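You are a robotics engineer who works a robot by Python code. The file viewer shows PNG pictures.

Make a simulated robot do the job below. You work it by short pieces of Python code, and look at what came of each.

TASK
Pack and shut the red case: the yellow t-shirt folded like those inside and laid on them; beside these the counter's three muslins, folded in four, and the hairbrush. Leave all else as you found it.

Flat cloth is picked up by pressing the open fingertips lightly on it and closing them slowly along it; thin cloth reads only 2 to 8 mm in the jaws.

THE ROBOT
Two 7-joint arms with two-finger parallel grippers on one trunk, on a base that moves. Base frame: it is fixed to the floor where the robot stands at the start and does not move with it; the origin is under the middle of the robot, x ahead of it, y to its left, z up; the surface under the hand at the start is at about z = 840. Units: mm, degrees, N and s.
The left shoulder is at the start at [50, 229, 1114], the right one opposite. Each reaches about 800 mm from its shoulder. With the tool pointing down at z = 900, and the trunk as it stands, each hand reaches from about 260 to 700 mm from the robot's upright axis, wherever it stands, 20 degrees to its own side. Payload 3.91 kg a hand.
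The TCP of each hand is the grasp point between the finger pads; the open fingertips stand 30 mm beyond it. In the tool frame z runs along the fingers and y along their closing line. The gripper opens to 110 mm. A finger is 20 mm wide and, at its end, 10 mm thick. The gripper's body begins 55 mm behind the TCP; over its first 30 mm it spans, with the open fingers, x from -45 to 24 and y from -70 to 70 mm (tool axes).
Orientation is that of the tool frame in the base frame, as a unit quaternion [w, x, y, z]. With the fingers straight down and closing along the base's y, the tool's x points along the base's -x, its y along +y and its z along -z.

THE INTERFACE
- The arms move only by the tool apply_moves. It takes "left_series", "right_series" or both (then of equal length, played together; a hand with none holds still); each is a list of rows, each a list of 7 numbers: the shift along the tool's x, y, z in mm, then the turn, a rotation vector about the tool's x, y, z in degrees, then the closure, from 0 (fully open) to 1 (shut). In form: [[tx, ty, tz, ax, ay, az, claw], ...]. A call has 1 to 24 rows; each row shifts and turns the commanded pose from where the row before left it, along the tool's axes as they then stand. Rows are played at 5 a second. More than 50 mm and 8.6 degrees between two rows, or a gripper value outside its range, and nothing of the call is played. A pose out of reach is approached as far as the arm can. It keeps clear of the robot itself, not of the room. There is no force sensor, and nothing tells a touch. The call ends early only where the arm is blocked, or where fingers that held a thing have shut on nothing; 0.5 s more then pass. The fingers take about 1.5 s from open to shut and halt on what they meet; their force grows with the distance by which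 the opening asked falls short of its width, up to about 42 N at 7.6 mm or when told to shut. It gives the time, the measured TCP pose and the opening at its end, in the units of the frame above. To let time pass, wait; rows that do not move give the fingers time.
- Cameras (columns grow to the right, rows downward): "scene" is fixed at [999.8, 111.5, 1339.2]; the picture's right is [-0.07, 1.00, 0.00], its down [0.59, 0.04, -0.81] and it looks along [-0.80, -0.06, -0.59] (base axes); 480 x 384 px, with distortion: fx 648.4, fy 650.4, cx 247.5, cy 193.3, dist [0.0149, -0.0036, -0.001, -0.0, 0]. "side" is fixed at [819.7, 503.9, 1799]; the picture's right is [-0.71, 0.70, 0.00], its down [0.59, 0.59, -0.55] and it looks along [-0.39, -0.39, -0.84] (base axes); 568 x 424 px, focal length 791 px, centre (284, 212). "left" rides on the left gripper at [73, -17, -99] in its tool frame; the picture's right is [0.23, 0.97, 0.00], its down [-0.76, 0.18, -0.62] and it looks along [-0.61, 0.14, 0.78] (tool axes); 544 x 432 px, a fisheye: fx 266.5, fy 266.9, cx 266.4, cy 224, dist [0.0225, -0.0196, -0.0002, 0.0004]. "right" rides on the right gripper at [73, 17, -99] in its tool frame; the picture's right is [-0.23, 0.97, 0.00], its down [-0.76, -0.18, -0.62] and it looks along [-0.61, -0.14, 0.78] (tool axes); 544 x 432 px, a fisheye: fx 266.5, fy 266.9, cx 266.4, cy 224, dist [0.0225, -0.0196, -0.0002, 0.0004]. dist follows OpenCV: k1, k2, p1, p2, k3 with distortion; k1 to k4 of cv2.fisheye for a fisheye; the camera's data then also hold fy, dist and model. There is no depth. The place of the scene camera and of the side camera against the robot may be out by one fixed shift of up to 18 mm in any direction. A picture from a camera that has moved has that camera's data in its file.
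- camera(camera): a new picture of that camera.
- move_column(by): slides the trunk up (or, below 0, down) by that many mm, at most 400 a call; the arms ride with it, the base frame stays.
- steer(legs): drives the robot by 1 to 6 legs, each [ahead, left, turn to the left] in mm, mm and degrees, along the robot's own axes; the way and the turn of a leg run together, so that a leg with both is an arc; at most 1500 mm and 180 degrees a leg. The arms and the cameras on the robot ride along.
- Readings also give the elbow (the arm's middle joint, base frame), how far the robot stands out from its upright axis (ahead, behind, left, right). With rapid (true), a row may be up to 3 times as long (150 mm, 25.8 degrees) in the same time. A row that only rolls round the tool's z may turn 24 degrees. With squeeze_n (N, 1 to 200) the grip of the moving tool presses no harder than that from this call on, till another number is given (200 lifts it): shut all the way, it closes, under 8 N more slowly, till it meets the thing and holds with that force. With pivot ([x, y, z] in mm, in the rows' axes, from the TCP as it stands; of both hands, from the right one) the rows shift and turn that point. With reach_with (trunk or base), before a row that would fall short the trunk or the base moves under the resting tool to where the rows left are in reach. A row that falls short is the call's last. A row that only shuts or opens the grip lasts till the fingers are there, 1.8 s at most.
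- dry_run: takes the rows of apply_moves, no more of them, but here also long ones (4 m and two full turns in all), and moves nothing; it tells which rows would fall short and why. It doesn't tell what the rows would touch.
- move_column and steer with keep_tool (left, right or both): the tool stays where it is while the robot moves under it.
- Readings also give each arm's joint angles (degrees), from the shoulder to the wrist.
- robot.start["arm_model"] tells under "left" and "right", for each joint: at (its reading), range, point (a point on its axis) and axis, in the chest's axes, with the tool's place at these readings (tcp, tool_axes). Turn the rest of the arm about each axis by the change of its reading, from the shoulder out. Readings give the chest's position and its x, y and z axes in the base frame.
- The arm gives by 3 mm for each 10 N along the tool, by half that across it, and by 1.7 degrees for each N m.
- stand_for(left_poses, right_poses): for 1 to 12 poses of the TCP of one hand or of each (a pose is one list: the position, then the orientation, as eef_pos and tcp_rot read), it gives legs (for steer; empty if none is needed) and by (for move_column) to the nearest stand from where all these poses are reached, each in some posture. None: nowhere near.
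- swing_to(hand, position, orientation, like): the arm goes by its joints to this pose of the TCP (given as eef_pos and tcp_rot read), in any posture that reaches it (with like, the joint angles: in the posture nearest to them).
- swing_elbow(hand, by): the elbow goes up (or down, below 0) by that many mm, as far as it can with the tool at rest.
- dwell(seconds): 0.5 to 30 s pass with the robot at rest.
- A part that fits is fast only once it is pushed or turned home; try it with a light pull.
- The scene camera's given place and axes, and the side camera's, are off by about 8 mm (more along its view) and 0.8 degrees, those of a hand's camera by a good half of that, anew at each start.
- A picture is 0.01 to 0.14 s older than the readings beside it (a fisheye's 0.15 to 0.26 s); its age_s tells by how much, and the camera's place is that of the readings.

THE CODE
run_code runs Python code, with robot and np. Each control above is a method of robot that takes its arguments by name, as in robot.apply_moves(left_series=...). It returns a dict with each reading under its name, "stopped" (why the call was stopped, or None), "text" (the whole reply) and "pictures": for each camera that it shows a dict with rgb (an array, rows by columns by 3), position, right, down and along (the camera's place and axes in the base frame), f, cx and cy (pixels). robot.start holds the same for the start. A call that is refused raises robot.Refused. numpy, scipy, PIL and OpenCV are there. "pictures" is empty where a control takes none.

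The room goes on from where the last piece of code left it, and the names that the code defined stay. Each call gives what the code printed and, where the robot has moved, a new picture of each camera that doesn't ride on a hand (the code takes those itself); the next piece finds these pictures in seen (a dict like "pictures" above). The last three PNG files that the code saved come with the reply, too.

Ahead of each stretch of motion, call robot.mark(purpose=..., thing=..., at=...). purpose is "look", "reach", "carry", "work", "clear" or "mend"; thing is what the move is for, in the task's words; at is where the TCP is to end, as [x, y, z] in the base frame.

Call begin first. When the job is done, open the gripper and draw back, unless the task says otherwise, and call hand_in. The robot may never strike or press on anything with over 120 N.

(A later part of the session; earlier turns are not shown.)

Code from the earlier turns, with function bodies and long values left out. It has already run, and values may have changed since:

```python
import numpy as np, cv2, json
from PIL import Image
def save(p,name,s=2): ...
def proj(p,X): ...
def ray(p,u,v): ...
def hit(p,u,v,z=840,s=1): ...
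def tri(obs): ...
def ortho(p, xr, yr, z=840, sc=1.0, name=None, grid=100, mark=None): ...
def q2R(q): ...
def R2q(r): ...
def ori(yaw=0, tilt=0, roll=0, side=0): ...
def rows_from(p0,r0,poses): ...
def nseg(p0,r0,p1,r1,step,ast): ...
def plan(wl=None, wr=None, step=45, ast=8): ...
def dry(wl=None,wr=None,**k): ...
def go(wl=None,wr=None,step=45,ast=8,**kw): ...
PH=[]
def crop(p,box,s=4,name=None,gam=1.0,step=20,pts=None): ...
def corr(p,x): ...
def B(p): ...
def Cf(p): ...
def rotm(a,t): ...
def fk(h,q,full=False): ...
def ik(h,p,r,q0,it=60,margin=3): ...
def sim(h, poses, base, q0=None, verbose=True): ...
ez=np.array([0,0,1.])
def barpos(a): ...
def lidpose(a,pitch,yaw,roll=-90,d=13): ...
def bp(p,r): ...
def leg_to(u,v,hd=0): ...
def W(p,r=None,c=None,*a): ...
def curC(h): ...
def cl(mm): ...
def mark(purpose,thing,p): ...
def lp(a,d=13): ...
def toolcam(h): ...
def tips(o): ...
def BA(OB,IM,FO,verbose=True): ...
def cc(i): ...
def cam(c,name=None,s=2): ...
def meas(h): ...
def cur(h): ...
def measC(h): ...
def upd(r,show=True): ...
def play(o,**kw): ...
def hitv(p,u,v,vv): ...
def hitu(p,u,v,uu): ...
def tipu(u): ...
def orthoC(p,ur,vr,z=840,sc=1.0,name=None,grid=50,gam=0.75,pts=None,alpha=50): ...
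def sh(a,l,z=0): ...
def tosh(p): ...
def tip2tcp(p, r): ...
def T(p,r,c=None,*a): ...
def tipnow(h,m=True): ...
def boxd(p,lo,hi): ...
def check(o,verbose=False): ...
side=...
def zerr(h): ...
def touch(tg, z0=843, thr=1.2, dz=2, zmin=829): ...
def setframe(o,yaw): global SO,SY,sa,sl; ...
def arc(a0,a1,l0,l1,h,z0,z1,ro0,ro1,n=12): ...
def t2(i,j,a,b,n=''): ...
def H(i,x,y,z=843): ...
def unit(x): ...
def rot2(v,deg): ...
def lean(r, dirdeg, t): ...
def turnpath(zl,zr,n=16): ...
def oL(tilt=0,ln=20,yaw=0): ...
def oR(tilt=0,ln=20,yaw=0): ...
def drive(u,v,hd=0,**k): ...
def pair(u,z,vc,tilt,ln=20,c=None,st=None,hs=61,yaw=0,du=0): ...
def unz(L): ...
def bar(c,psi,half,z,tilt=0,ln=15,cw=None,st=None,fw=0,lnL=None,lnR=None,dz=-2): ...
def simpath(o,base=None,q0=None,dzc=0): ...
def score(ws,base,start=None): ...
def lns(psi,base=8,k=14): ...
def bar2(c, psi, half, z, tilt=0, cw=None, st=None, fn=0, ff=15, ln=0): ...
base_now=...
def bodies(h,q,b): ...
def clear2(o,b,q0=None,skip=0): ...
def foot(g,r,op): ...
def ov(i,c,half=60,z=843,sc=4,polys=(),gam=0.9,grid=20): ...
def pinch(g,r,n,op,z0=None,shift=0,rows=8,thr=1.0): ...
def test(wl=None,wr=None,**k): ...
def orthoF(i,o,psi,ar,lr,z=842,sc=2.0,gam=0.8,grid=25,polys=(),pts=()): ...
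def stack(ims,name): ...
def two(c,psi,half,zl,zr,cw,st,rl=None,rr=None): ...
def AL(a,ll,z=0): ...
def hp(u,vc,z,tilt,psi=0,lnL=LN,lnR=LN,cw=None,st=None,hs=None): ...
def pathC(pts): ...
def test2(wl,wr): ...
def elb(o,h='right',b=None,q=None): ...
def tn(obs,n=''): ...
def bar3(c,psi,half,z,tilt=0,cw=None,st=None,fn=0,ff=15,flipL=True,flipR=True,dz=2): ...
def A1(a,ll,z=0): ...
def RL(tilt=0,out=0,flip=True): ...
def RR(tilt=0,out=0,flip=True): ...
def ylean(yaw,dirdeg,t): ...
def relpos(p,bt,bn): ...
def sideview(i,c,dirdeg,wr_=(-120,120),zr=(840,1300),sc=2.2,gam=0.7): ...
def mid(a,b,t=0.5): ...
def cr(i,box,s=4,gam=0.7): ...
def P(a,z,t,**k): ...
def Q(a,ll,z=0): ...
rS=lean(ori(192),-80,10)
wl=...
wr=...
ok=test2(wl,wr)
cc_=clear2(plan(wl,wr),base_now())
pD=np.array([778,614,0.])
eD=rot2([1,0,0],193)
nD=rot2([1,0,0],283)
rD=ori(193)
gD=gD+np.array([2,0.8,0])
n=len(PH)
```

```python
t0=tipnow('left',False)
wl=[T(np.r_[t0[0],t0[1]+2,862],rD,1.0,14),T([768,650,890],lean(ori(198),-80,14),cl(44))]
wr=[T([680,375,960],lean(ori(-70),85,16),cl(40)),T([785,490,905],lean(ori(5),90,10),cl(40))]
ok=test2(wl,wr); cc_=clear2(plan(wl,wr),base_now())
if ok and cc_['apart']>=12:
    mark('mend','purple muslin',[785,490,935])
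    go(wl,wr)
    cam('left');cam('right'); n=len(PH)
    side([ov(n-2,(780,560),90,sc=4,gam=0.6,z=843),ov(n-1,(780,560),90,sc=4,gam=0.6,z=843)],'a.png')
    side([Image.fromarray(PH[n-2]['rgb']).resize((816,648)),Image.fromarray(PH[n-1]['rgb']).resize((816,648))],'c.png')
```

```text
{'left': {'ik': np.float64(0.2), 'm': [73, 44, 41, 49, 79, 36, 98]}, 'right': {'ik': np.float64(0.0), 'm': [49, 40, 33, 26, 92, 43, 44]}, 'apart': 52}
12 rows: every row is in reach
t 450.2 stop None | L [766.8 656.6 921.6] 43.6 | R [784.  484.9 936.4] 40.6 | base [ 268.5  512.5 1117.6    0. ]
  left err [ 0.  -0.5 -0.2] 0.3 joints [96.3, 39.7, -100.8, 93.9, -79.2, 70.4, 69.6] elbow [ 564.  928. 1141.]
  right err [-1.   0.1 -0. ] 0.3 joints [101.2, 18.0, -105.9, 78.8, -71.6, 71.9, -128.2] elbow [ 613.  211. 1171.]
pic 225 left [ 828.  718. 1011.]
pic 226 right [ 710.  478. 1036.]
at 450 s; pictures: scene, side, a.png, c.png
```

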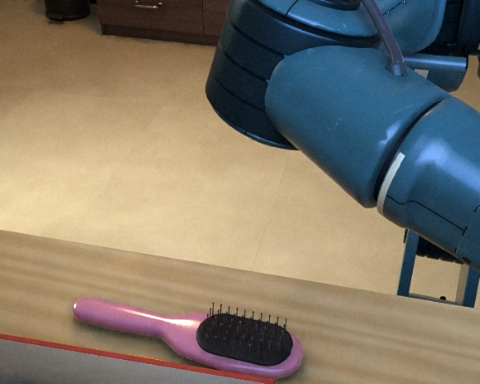

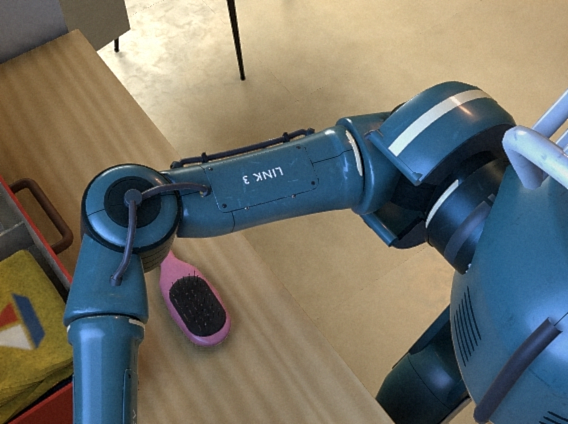

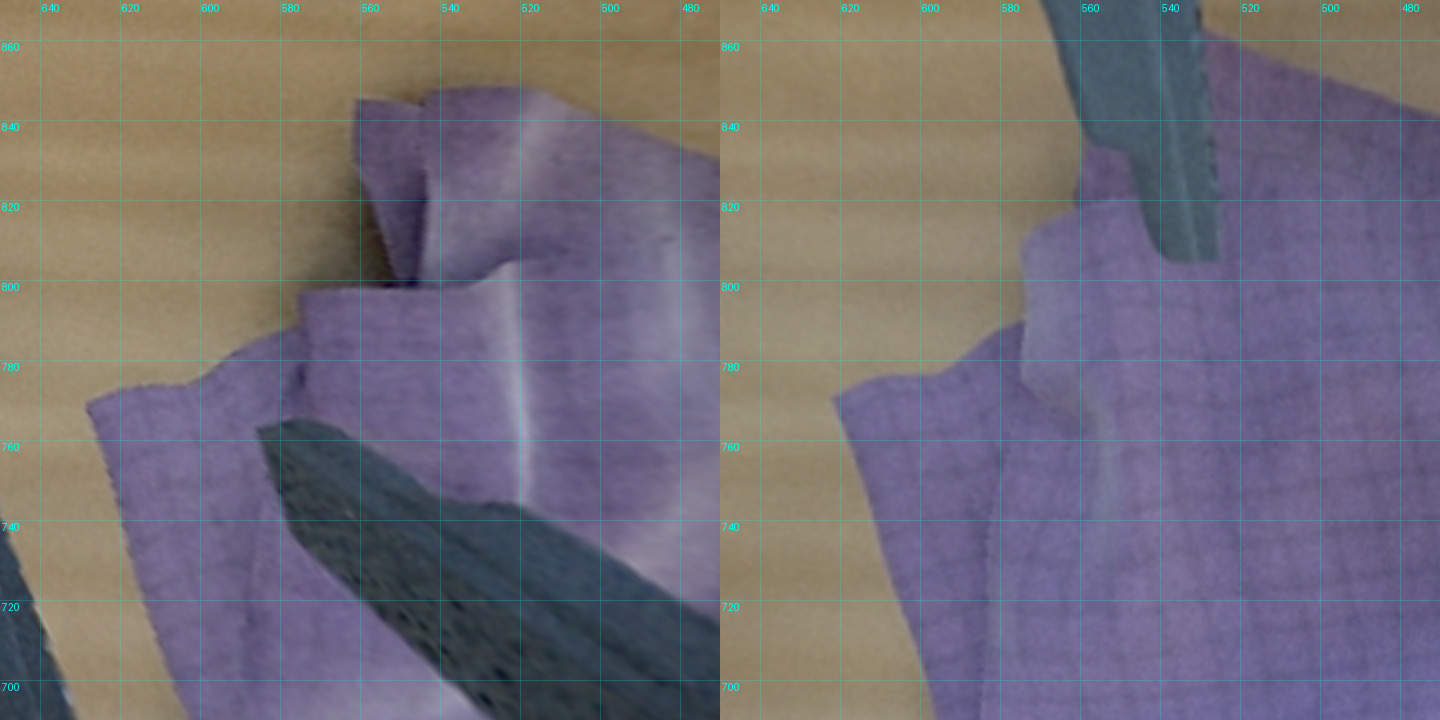

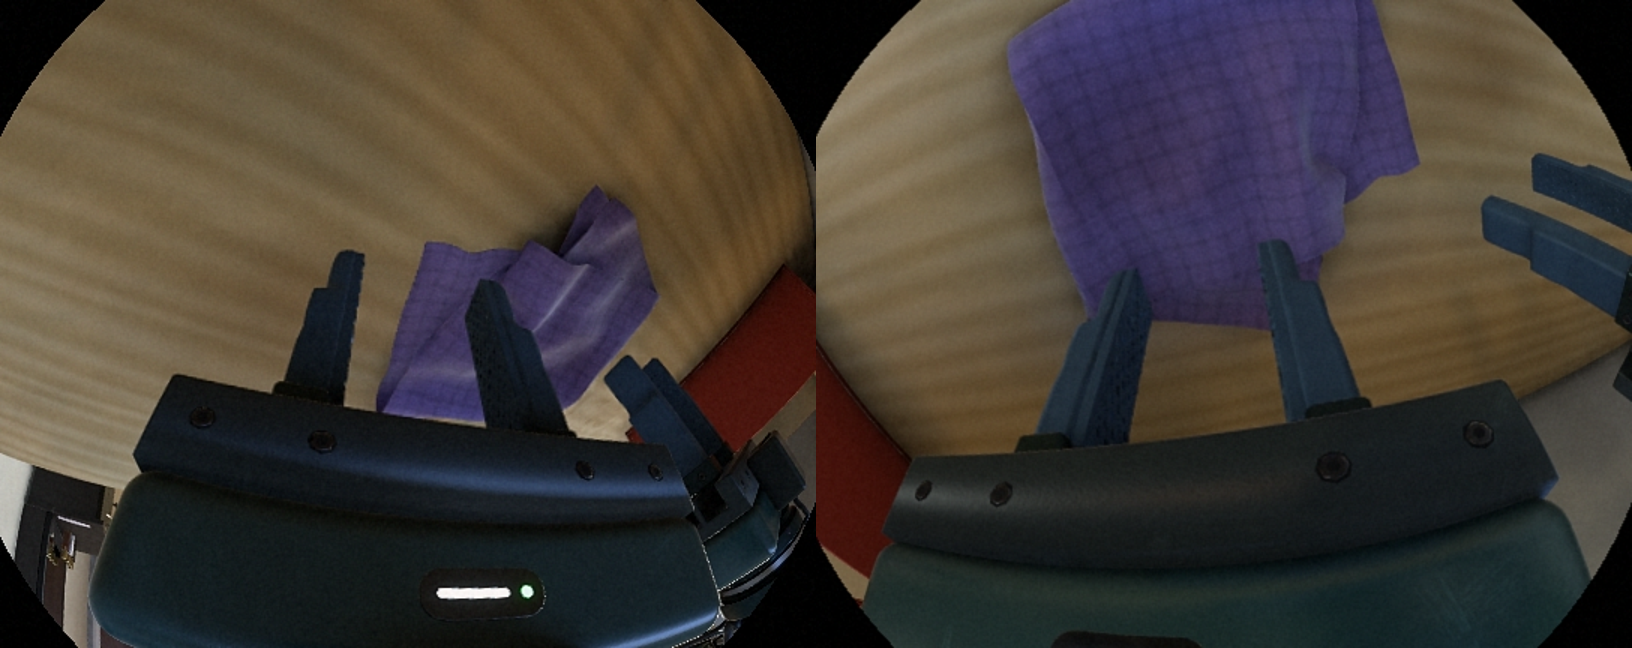

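```python
rH=ori(3); gH=np.array([787,549,0.])
wl=[T([765,700,895],lean(ori(198),-80,18),cl(46)),T([765,705,895],lean(ori(198),-80,18),cl(46))]
wr=[T(gH+880*ez,rH,cl(58),30),T(gH+849*ez,rH,cl(58),15)]
ok=test2(wl,wr); cc_=clear2(plan(wl,wr),base_now())
if ok and cc_['apart']>=12:
    mark('mend','purple muslin',gH+879*ez)
    go(wl,wr)
    cam('left');cam('right'); n=len(PH)
    side([cr(n-2,(230,60,480,290),3,0.55),cr(n-1,(130,40,380,270),3,0.55)],'c.png')
```

```text
{'left': {'ik': np.float64(0.0), 'm': [73, 67, 46, 47, 85, 44, 104]}, 'right': {'ik': np.float64(0.1), 'm': [69, 22, 36, 61, 89, 37, 46]}, 'apart': 39}
6 rows: every row is in reach
t 451.7 stop None | L [763.1 714.  926.6] 46.5 | R [786.4 549.6 879.3] 57.5 | base [ 268.5  512.4 1117.6    0. ]
  left err [-0.2 -0.1 -0.4] 0.1 joints [95.1, 49.9, -98.8, 95.7, -76.5, 70.2, 60.8] elbow [ 528.  970. 1134.]
  right err [-0.6  0.6  0.3] 0.6 joints [95.9, -0.2, -110.3, 62.9, -75.3, 75.1, -123.1] elbow [ 626.  308. 1143.]
pic 227 left [ 823.  781. 1012.]
pic 228 right [712. 563. 978.]
at 452 s; pictures: scene, side, c.png
```

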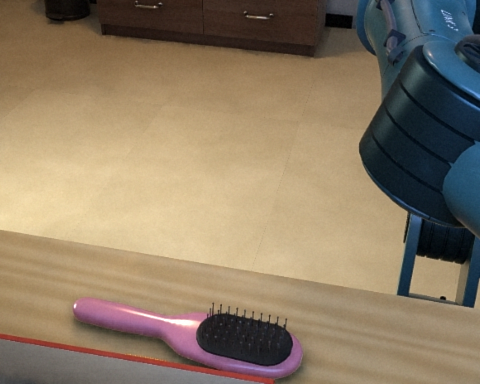

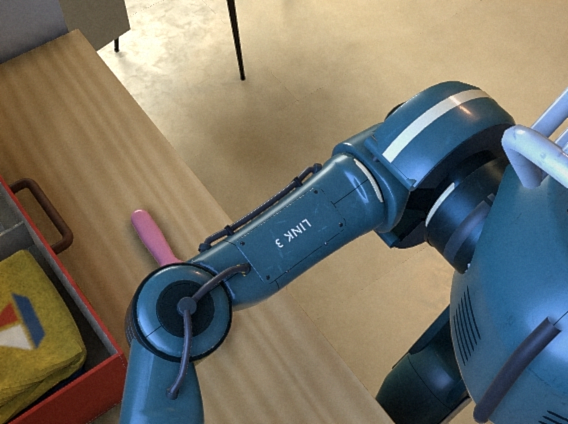

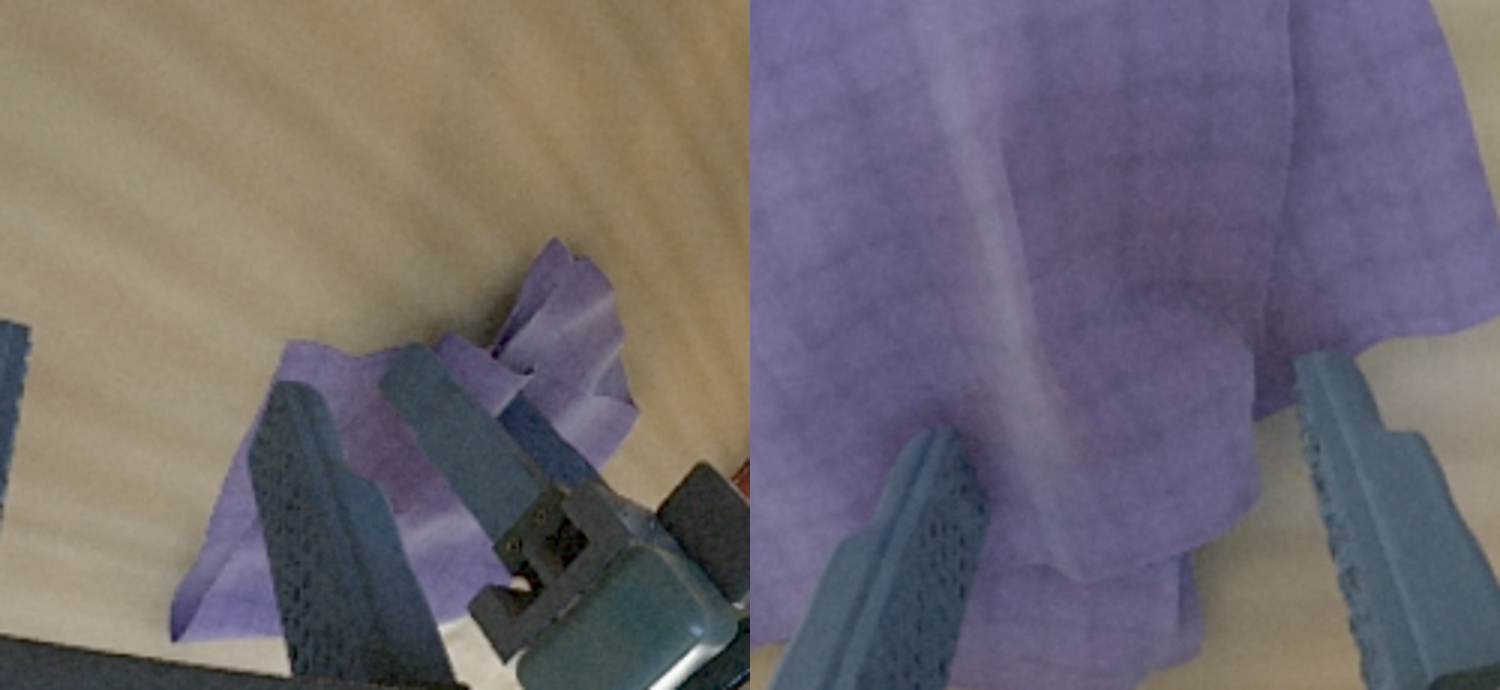

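```python
go(None,[T(gH+846.5*ez,rH,cl(56),-1),T(gH+np.array([0,-5,847]),rH,1.0,-8)])
cam('left');cam('right'); n=len(PH)
side([cr(n-2,(230,60,480,290),3,0.55),cr(n-1,(130,40,380,270),3,0.55)],'c.png')
```

```text
t 455.9 stop None | L [763.  713.8 926.8] 46.5 | R [786.3 543.9 880.1] 3.0 | base [ 268.5  512.4 1117.6    0. ]
  right err [-0.7 -0.1  3.1] 0.4 joints [96.1, 1.1, -110.3, 64.4, -75.5, 74.5, -122.4] elbow [ 625.  300. 1144.]
pic 229 left [ 823.  781. 1013.]
pic 230 right [712. 557. 979.]
at 456 s; pictures: scene, side, c.png
```

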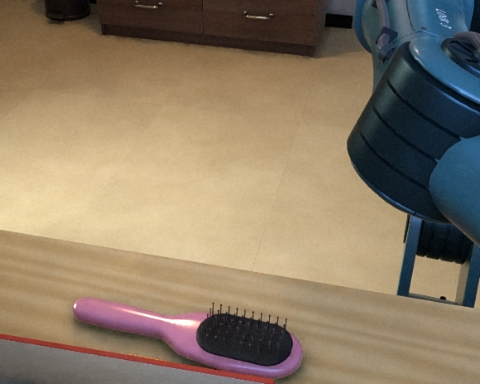

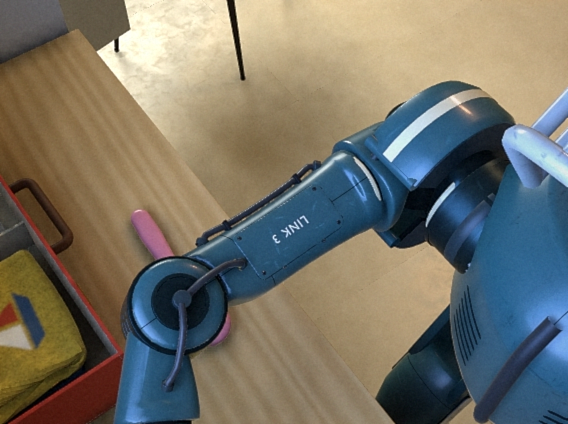

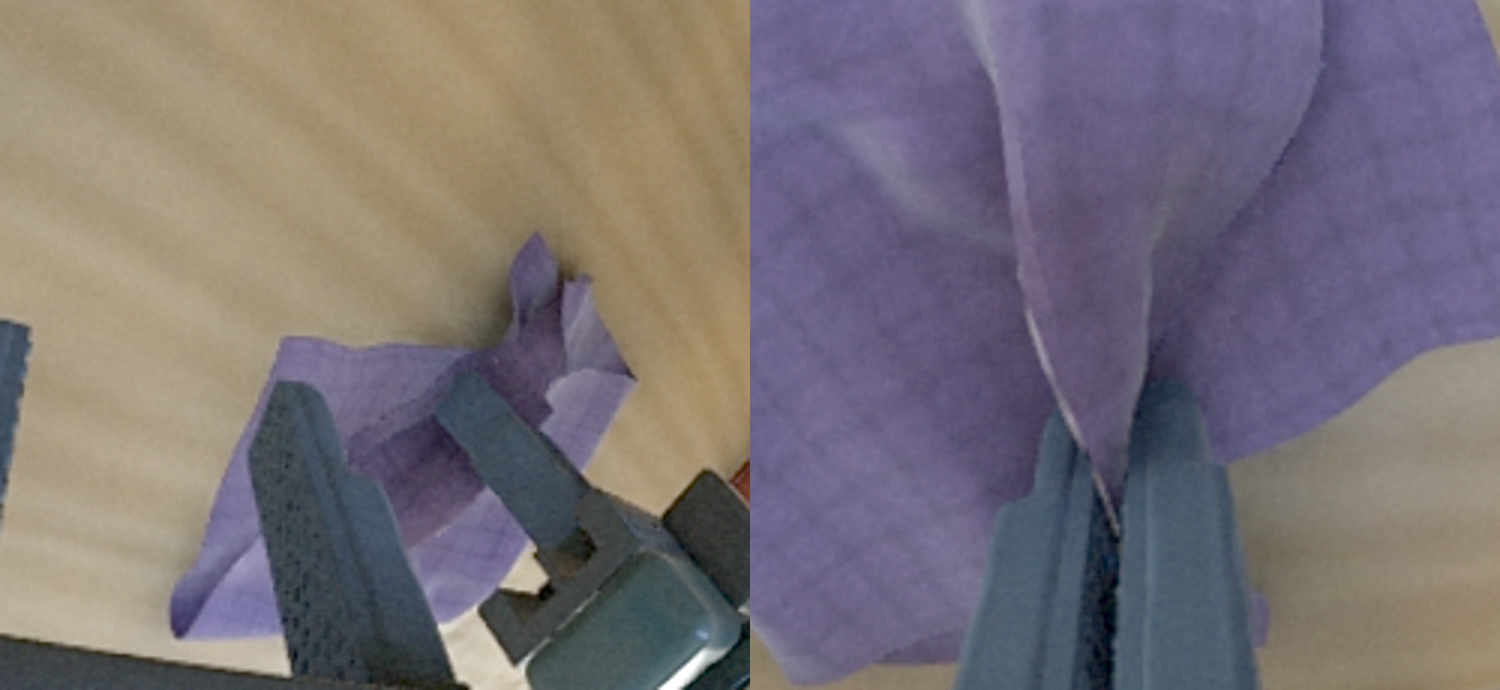

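```python
pD=np.array([768,628,0.]); eD=rot2([1,0,0],197); nD=rot2([1,0,0],287); gD=pD+13*eD+(10+23)*nD; rD=ori(197)
wl=[T([765,695,895],lean(ori(198),-80,16),cl(46)),T(gD+885*ez,rD,cl(46))]
wr=[T([783,520,885],lean(ori(0),90,6),1.0,18),T([765,455,900],lean(ori(-10),85,18),1.0,22)]
ok=test2(wl,wr); cc_=clear2(plan(wl,wr),base_now())
if ok and cc_['apart']>=12:
    mark('mend','purple muslin',gD+915*ez)
    go(wl,wr)
    cam('left');cam('right'); n=len(PH)
    side([Image.fromarray(PH[n-2]['rgb']).resize((816,648)),Image.fromarray(PH[n-1]['rgb']).resize((816,648))],'c.png')
    side([ov(n-2,gD,90,sc=4,polys=foot(gD,rD,46),gam=0.6,z=842),cr(n-2,(300,60,500,300),3,0.55)],'a.png')
```

```text
{'left': {'ik': np.float64(0.0), 'm': [71, 46, 43, 47, 82, 35, 92]}, 'right': {'ik': np.float64(0.0), 'm': [69, 26, 37, 52, 89, 41, 50]}, 'apart': 19}
7 rows: every row is in reach
t 457.8 stop None | L [765.1 592.3 914.8] 46.5 | R [763.4 445.6 932.9] 3.0 | base [ 268.5  512.4 1116.4    0. ]
  left err [-0.2 -0.4 -0.2] 0.4 joints [98.5, 21.9, -104.3, 85.2, -80.8, 79.6, 78.5] elbow [ 607.  843. 1155.]
  right err [-0.8 -0.1  1. ] 0.4 joints [101.0, 30.9, -105.8, 91.4, -71.5, 64.0, -114.6] elbow [ 588.  145. 1164.]
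pic 231 left [ 831.  630. 1013.]
pic 232 right [ 692.  444. 1034.]
at 458 s; pictures: scene, side, c.png, a.png
```

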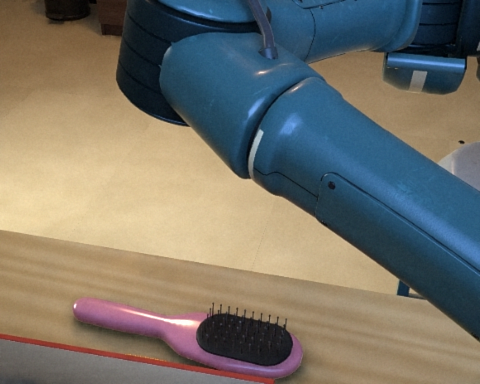

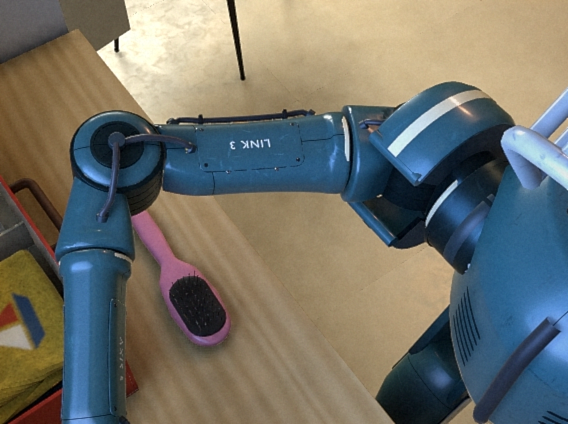

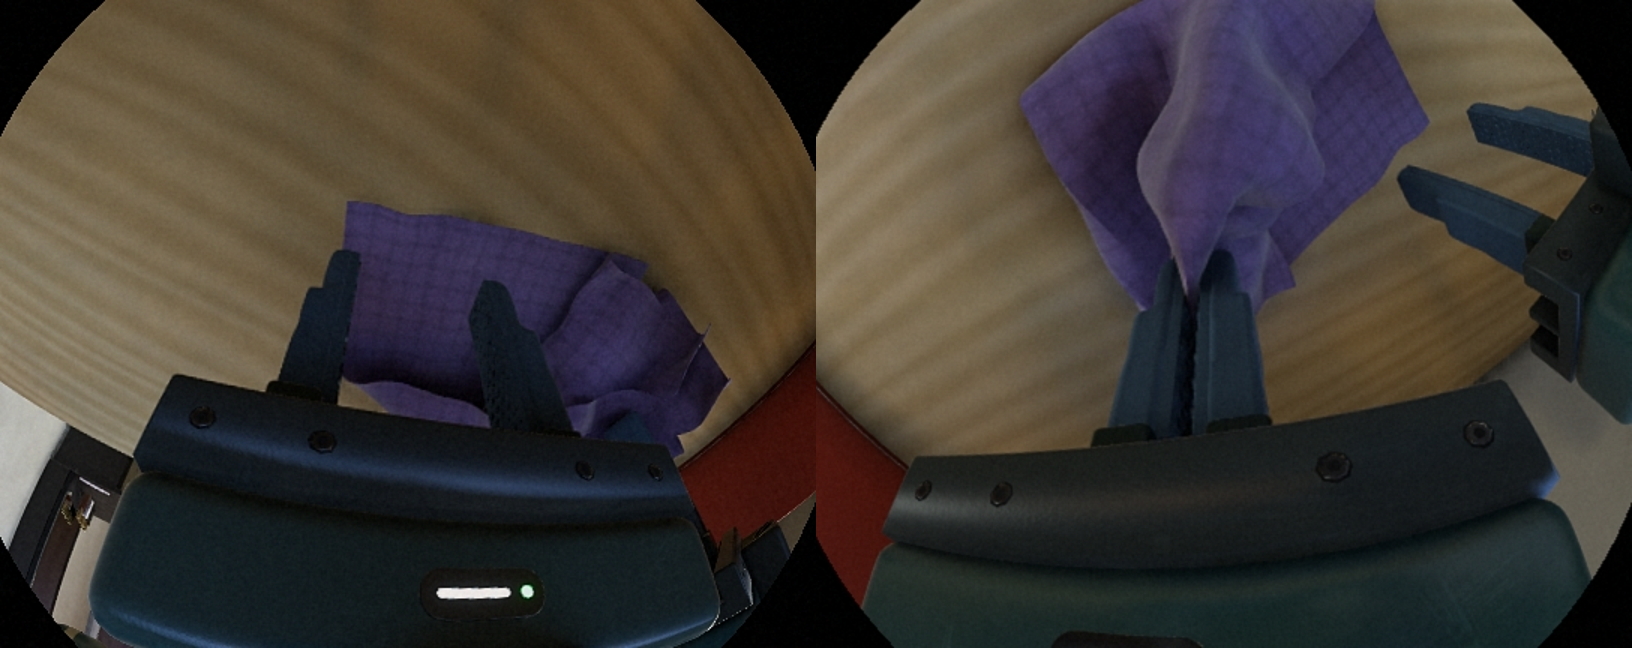

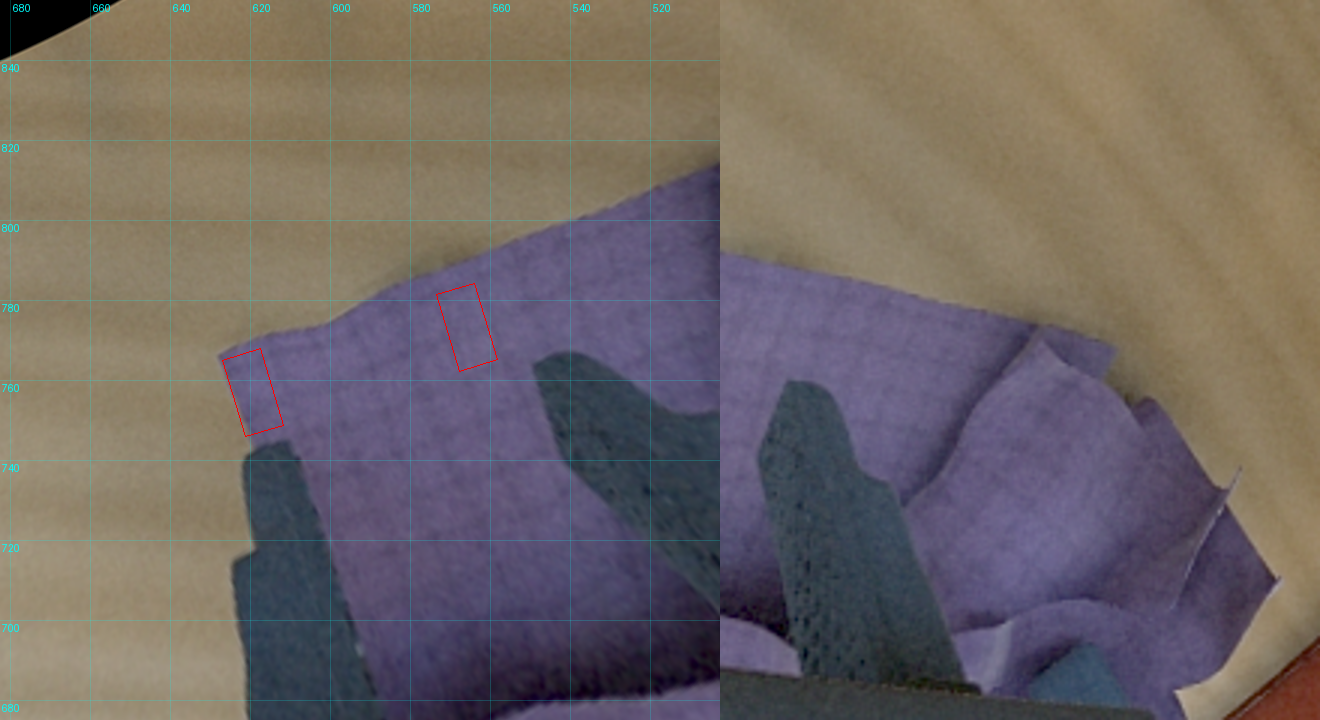

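```python
pD=np.array([766.5,627.5,0.]); eD=rot2([1,0,0],199); nD=rot2([1,0,0],289); gD=pD+13*eD+(12+22.5)*nD; rD=ori(199)
mark('mend','purple muslin',gD+870*ez)
go([T(gD+853*ez,rD,cl(45),16)],None)
z=pinch({'left':gD},{'left':rD},{'left':nD},{'left':45},z0={'left':838.5},rows=9,thr=1.0,shift=-4)
cam('left');cam('right'); n=len(PH)
side([Image.fromarray(PH[n-2]['rgb']).resize((816,648)),Image.fromarray(PH[n-1]['rgb']).resize((816,648))],'c.png')
```

```text
t 459.2 stop None | L [765.2 590.5 882.6] 46.5 | R [763.7 445.9 932.7] 3.0 | base [ 268.5  512.4 1116.4    0. ]
  left err [-0.2 -0.2 -0.4] 0.3 joints [95.4, 21.1, -105.9, 84.4, -83.1, 76.7, 80.7] elbow [ 610.  839. 1139.]
left cmd 838.5 give 1.6 tip [765.5 590.4 839.6] | 
t 468.5 stop None | L [763.8 593.2 869.5] 2.3 | R [763.6 445.8 932.7] 3.0 | base [ 268.5  512.4 1116.4    0. ]
  left err [-0.3 -1.2  1. ] 0.2 joints [94.3, 21.5, -106.6, 84.9, -84.6, 75.3, 81.1] elbow [ 609.  841. 1133.]
pic 233 left [828. 634. 968.]
pic 234 right [ 692.  444. 1034.]
at 469 s; pictures: scene, side, c.png
```

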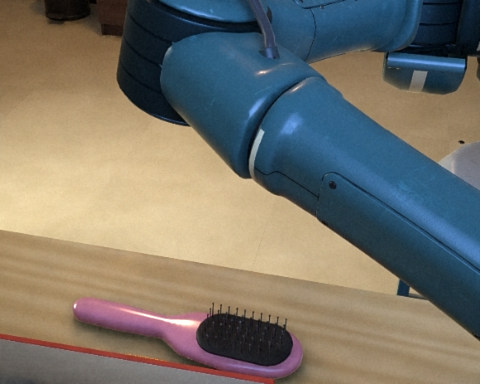

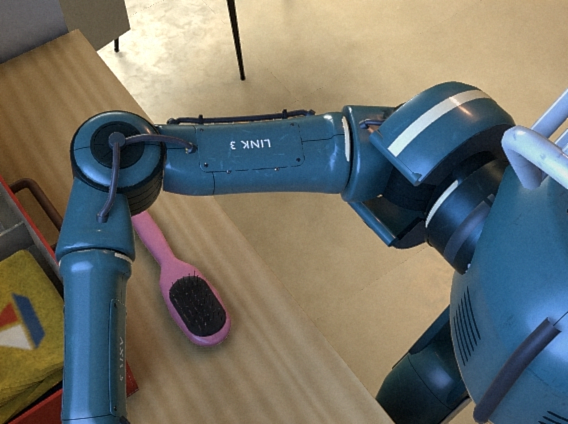

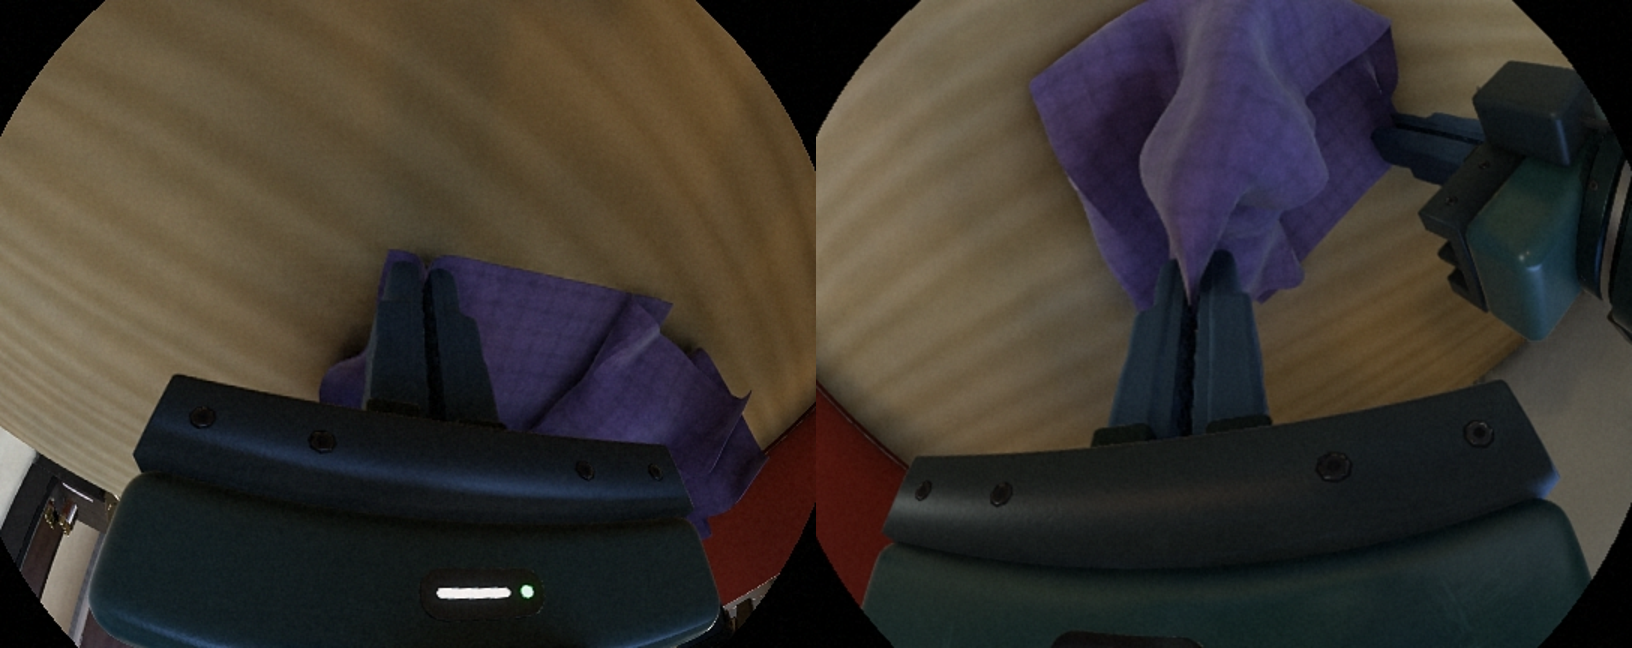

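```python
psi=-58; f=rot2([1,0,0],psi); l=rot2([0,1,0],psi); cfree=np.array([692,600,0.])
kk=dict(flipL=True,flipR=False)
ws=[(T([768,612,895],lean(ori(210),-70,6),1.0,20),T([762,445,925],lean(ori(-25),85,14),1.0,20)),
    (T([765,680,1000],lean(ori(240),0,10),1.0,35),T([735,445,1010],lean(ori(-80),20,10),1.0,35)),
    bar3((715,590),-28,130,1170,0,1.0,35,fn=10,ff=20,**kk)]
wl,wr=unz(ws)
ok=test2(wl,wr); cc_=clear2(plan(wl,wr),base_now())
if ok and cc_['apart']>=12:
    mark('mend','purple muslin',Cf(wl[-1][0]))
    go(wl,wr)
    cam('left');cam('right'); n=len(PH)
    side([Image.fromarray(PH[n-2]['rgb']).resize((816,648)),Image.fromarray(PH[n-1]['rgb']).resize((816,648))],'c.png')
```

```text
{'left': {'ik': np.float64(0.3), 'm': [42, 47, 41, 44, 80, 16, 53]}, 'right': {'ik': np.float64(0.2), 'm': [23, 42, 34, 42, 92, 27, 62]}, 'apart': 32}
17 rows: every row is in reach
t 472.5 stop None | L [ 766.1  703.5 1203.5] 2.3 | R [ 646.6  476.3 1206.4] 2.9 | base [ 268.5  512.4 1117.7    0. ]
  left err [-1.  -1.3  0.8] 0.1 joints [127.6, 36.2, -95.3, 84.3, -74.1, 98.3, 110.3] elbow [ 523.  912. 1276.]
  right err [-0.8  1.1  2.2] 0.3 joints [146.1, 19.8, -105.7, 95.4, -49.8, 87.9, 7.2] elbow [ 487.  200. 1362.]
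pic 235 left [ 756.  777. 1304.]
pic 236 right [ 673.  533. 1314.]
at 473 s; pictures: scene, side, c.png
```

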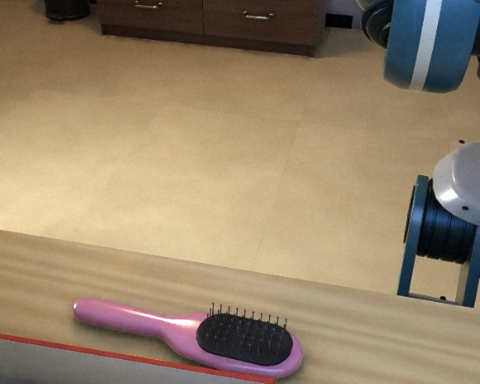

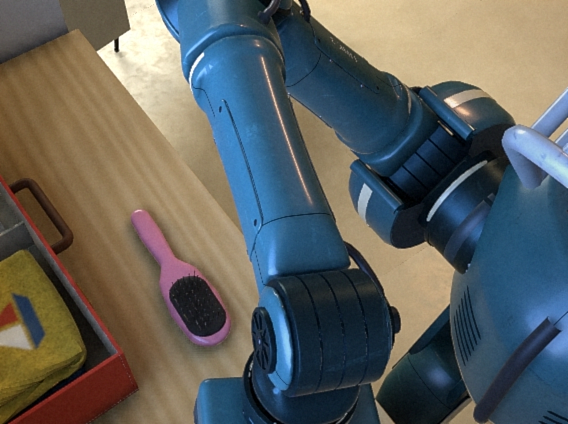

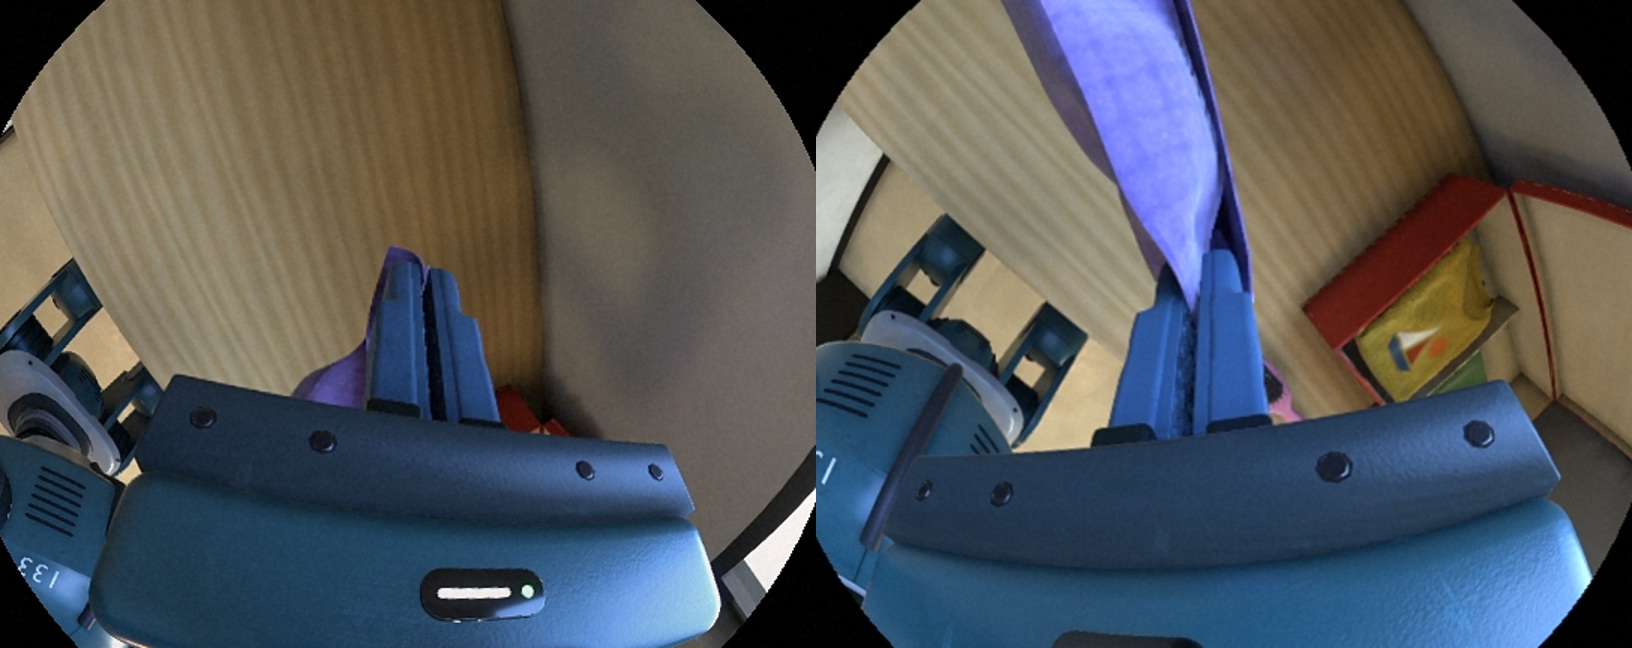

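```python
ws=[bar3(cfree-28*f,psi,134,1168,0,1.0,35,fn=10,ff=22,**kk),bar3(cfree-14*f,psi,135,1118,0,1.0,25,fn=8,ff=22,**kk),bar3(cfree+172*f,psi,136,962,0,1.0,28,fn=0,ff=18,**kk)]
wl,wr=unz(ws)
ok=test2(wl,wr)
if ok:
    mark('mend','purple muslin',Cf(wl[-1][0]))
    go(wl,wr)
    cam('left');cam('right'); n=len(PH)
    side([Image.fromarray(PH[n-2]['rgb']).resize((816,648)),Image.fromarray(PH[n-1]['rgb']).resize((816,648))],'c.png')
    stack([orthoF(j,cfree,psi,(-60,200),(-220,220),sc=2.0,gam=0.6) for j in (n-2,n-1)],'a.png')
```

```text
{'left': {'ik': np.float64(0.3), 'm': [42, 26, 45, 51, 77, 17, 68]}, 'right': {'ik': np.float64(0.0), 'm': [13, 30, 15, 28, 105, 28, 123]}, 'apart': 98}
16 rows: every row is in reach
t 476.9 stop None | L [887.8 524.2 994.8] 2.3 | R [668.  383.8 996.5] 2.9 | base [ 268.5  512.4 1117.3    0. ]
  left err [-2.1 -2.   0.1] 0.5 joints [101.5, 1.7, -100.7, 51.1, -86.7, 78.3, 81.0] elbow [ 620.  736. 1175.]
  right err [0.9 1.7 2.2] 0.7 joints [132.7, 31.9, -127.5, 114.1, -61.9, 66.3, 33.0] elbow [ 525.  137. 1293.]
pic 237 left [ 912.  577. 1104.]
pic 238 right [ 736.  407. 1098.]
at 478 s; pictures: scene, side, c.png, a.png
```

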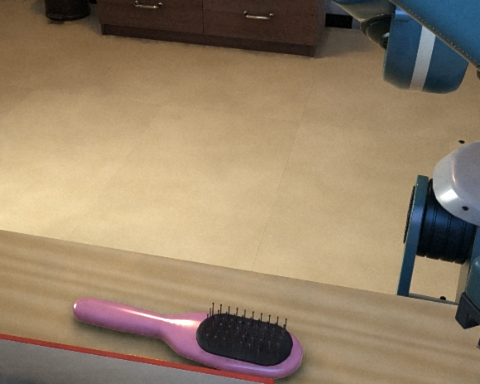

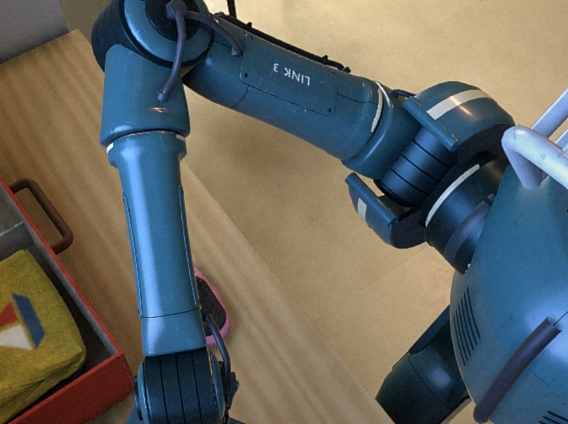

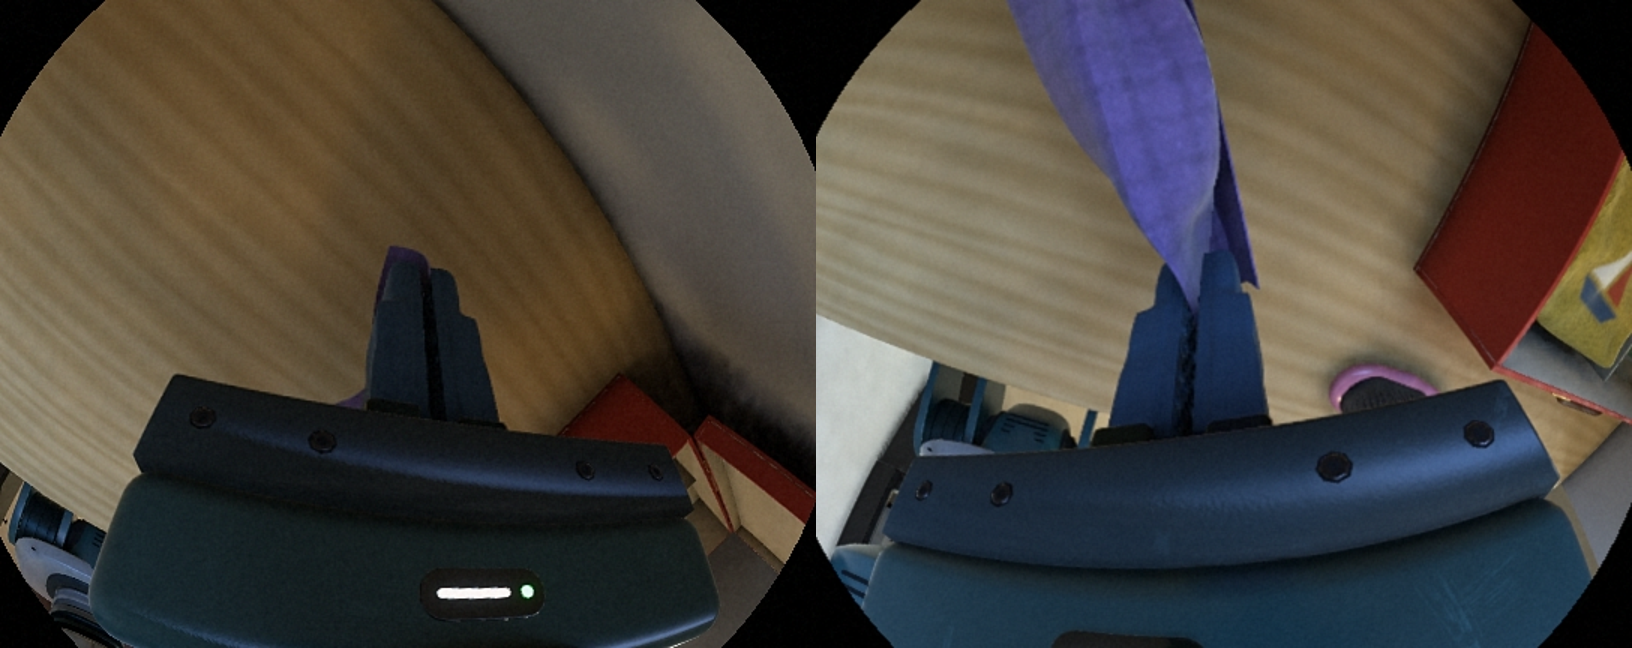

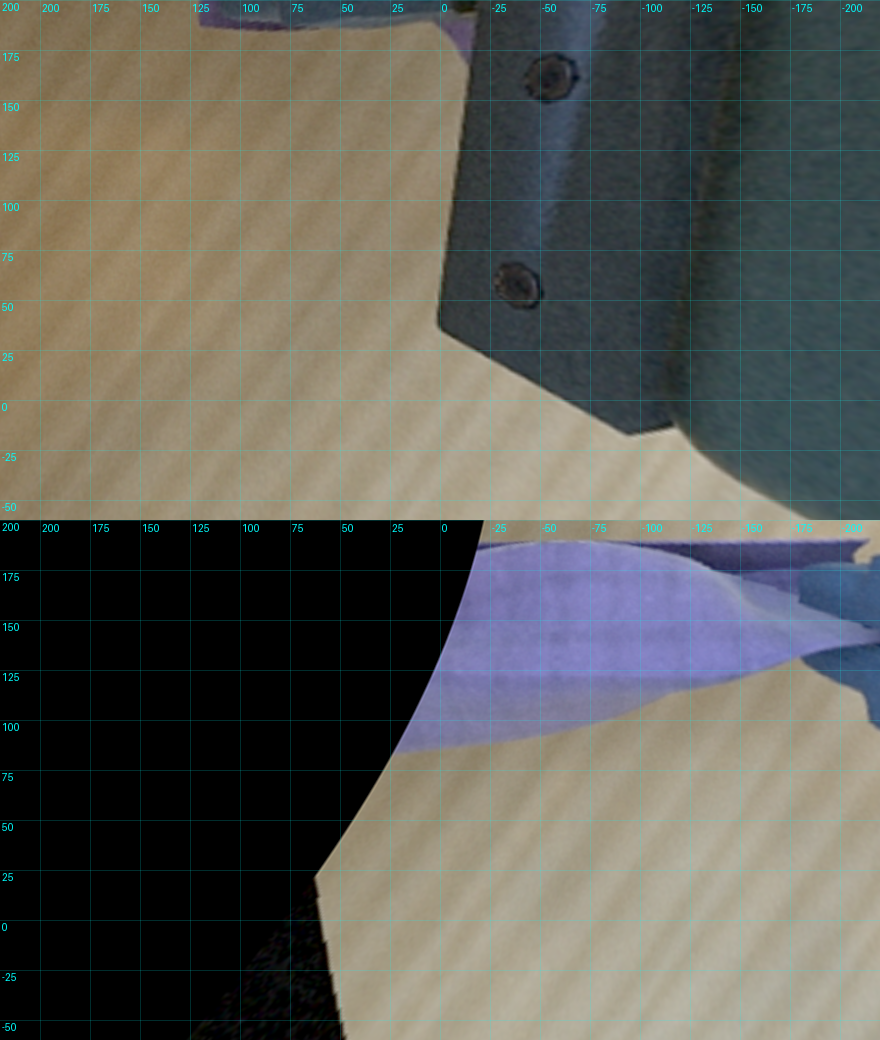

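```python
t0=tipnow('right',False); r0=curC('right')[1]; tl=tipnow('left',False); rl=curC('left')[1]
wl=[T(tl+np.array([-15,-10,10]),rl,1.0,-3),T([830,490,1110],lean(ori(212),-15,22),1.0,40),T([765,445,1285],lean(ori(215),-30,36),1.0,40)]
wr=[T(t0,r0,cl(30),-3),T([625,345,1005],lean(ori(-135),30,14),cl(40)),T([600,330,1000],lean(ori(-120),45,30),cl(44))]
w2l=[T([770,470,1232],lean(ori(215),-28,33),1.0,25),T([798,650,1055],lean(ori(215),-10,20),1.0,35),T([826,835,880],lean(ori(215),10,14),1.0,35)]
w2r=[T([600,335,1000],lean(ori(-122),45,28),cl(44)),T([590,420,985],lean(ori(-135),50,15),cl(44)),T([600,560,950],lean(ori(-145),55,6),cl(44))]
print(test2(wl,wr)); print(clear2(plan(wl+w2l,wr+w2r),base_now()))
```

```text
{'left': {'ik': np.float64(0.2), 'm': [38, 26, 46, 52, 76, 27, 71]}, 'right': {'ik': np.float64(14.9), 'm': [22, 54, 18, 3, 88, 48, 138]}, 'apart': 84}
12 rows: every row is in reach
True
{'left': {'ik': np.float64(0.2), 'm': [38, 26, 40, 46, 69, 27, 68]}, 'right': {'ik': np.float64(14.9), 'm': [22, 33, 18, 3, 83, 43, 108]}, 'apart': 84}
at 478 s; pictures: scene, side
```

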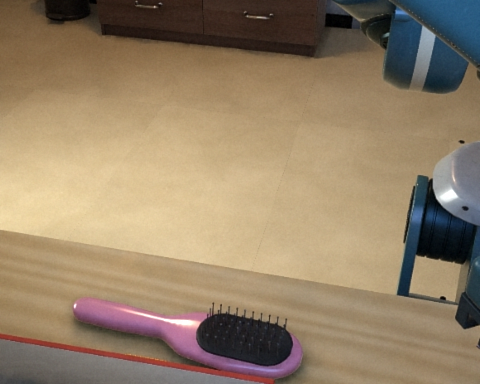

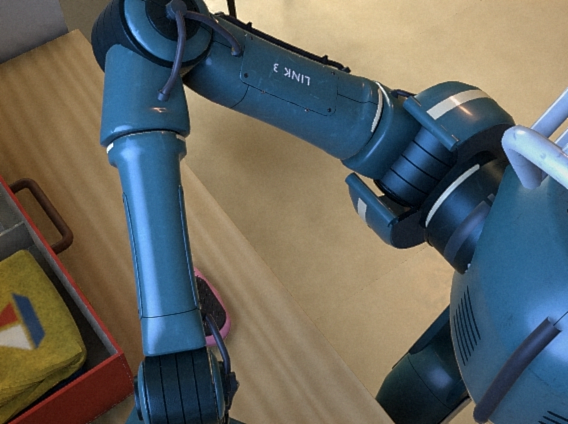

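```python
wr=[T(t0,r0,cl(30),-3),T([640,340,1005],lean(ori(-135),60,12),cl(40)),T([635,315,1000],lean(ori(-125),75,26),cl(44))]
ok=test2(wl,wr); cc_=clear2(plan(wl,wr),base_now())
if ok and cc_['apart']>=12 and cc_['right']['ik']<3:
    mark('mend','purple muslin',Cf(wl[-1][0]))
    go(wl,wr)
    cam('left');cam('right'); n=len(PH)
    side([Image.fromarray(PH[n-2]['rgb']).resize((816,648)),Image.fromarray(PH[n-1]['rgb']).resize((816,648))],'c.png')
```

```text
{'left': {'ik': np.float64(0.2), 'm': [38, 26, 46, 52, 76, 27, 71]}, 'right': {'ik': np.float64(0.0), 'm': [29, 54, 19, 17, 100, 47, 138]}, 'apart': 84}
12 rows: every row is in reach
t 480.5 stop None | L [ 749.3  454.2 1317.1] 2.3 | R [ 631.4  302.7 1033.8] 43.8 | base [ 268.6  512.5 1117.3    0. ]
  left err [-0.4  0.4  0. ] 0.2 joints [131.1, 4.6, -80.8, 62.6, -77.8, 87.9, 99.9] elbow [ 546.  751. 1324.]
  right err [-0.2  0.4  1.2] 0.5 joints [136.9, 70.4, -124.2, 126.0, -61.2, 66.7, -6.3] elbow [ 406.   -0. 1197.]
pic 239 left [ 747.  541. 1406.]
pic 240 right [ 674.  306. 1150.]
at 482 s; pictures: scene, side, c.png
```

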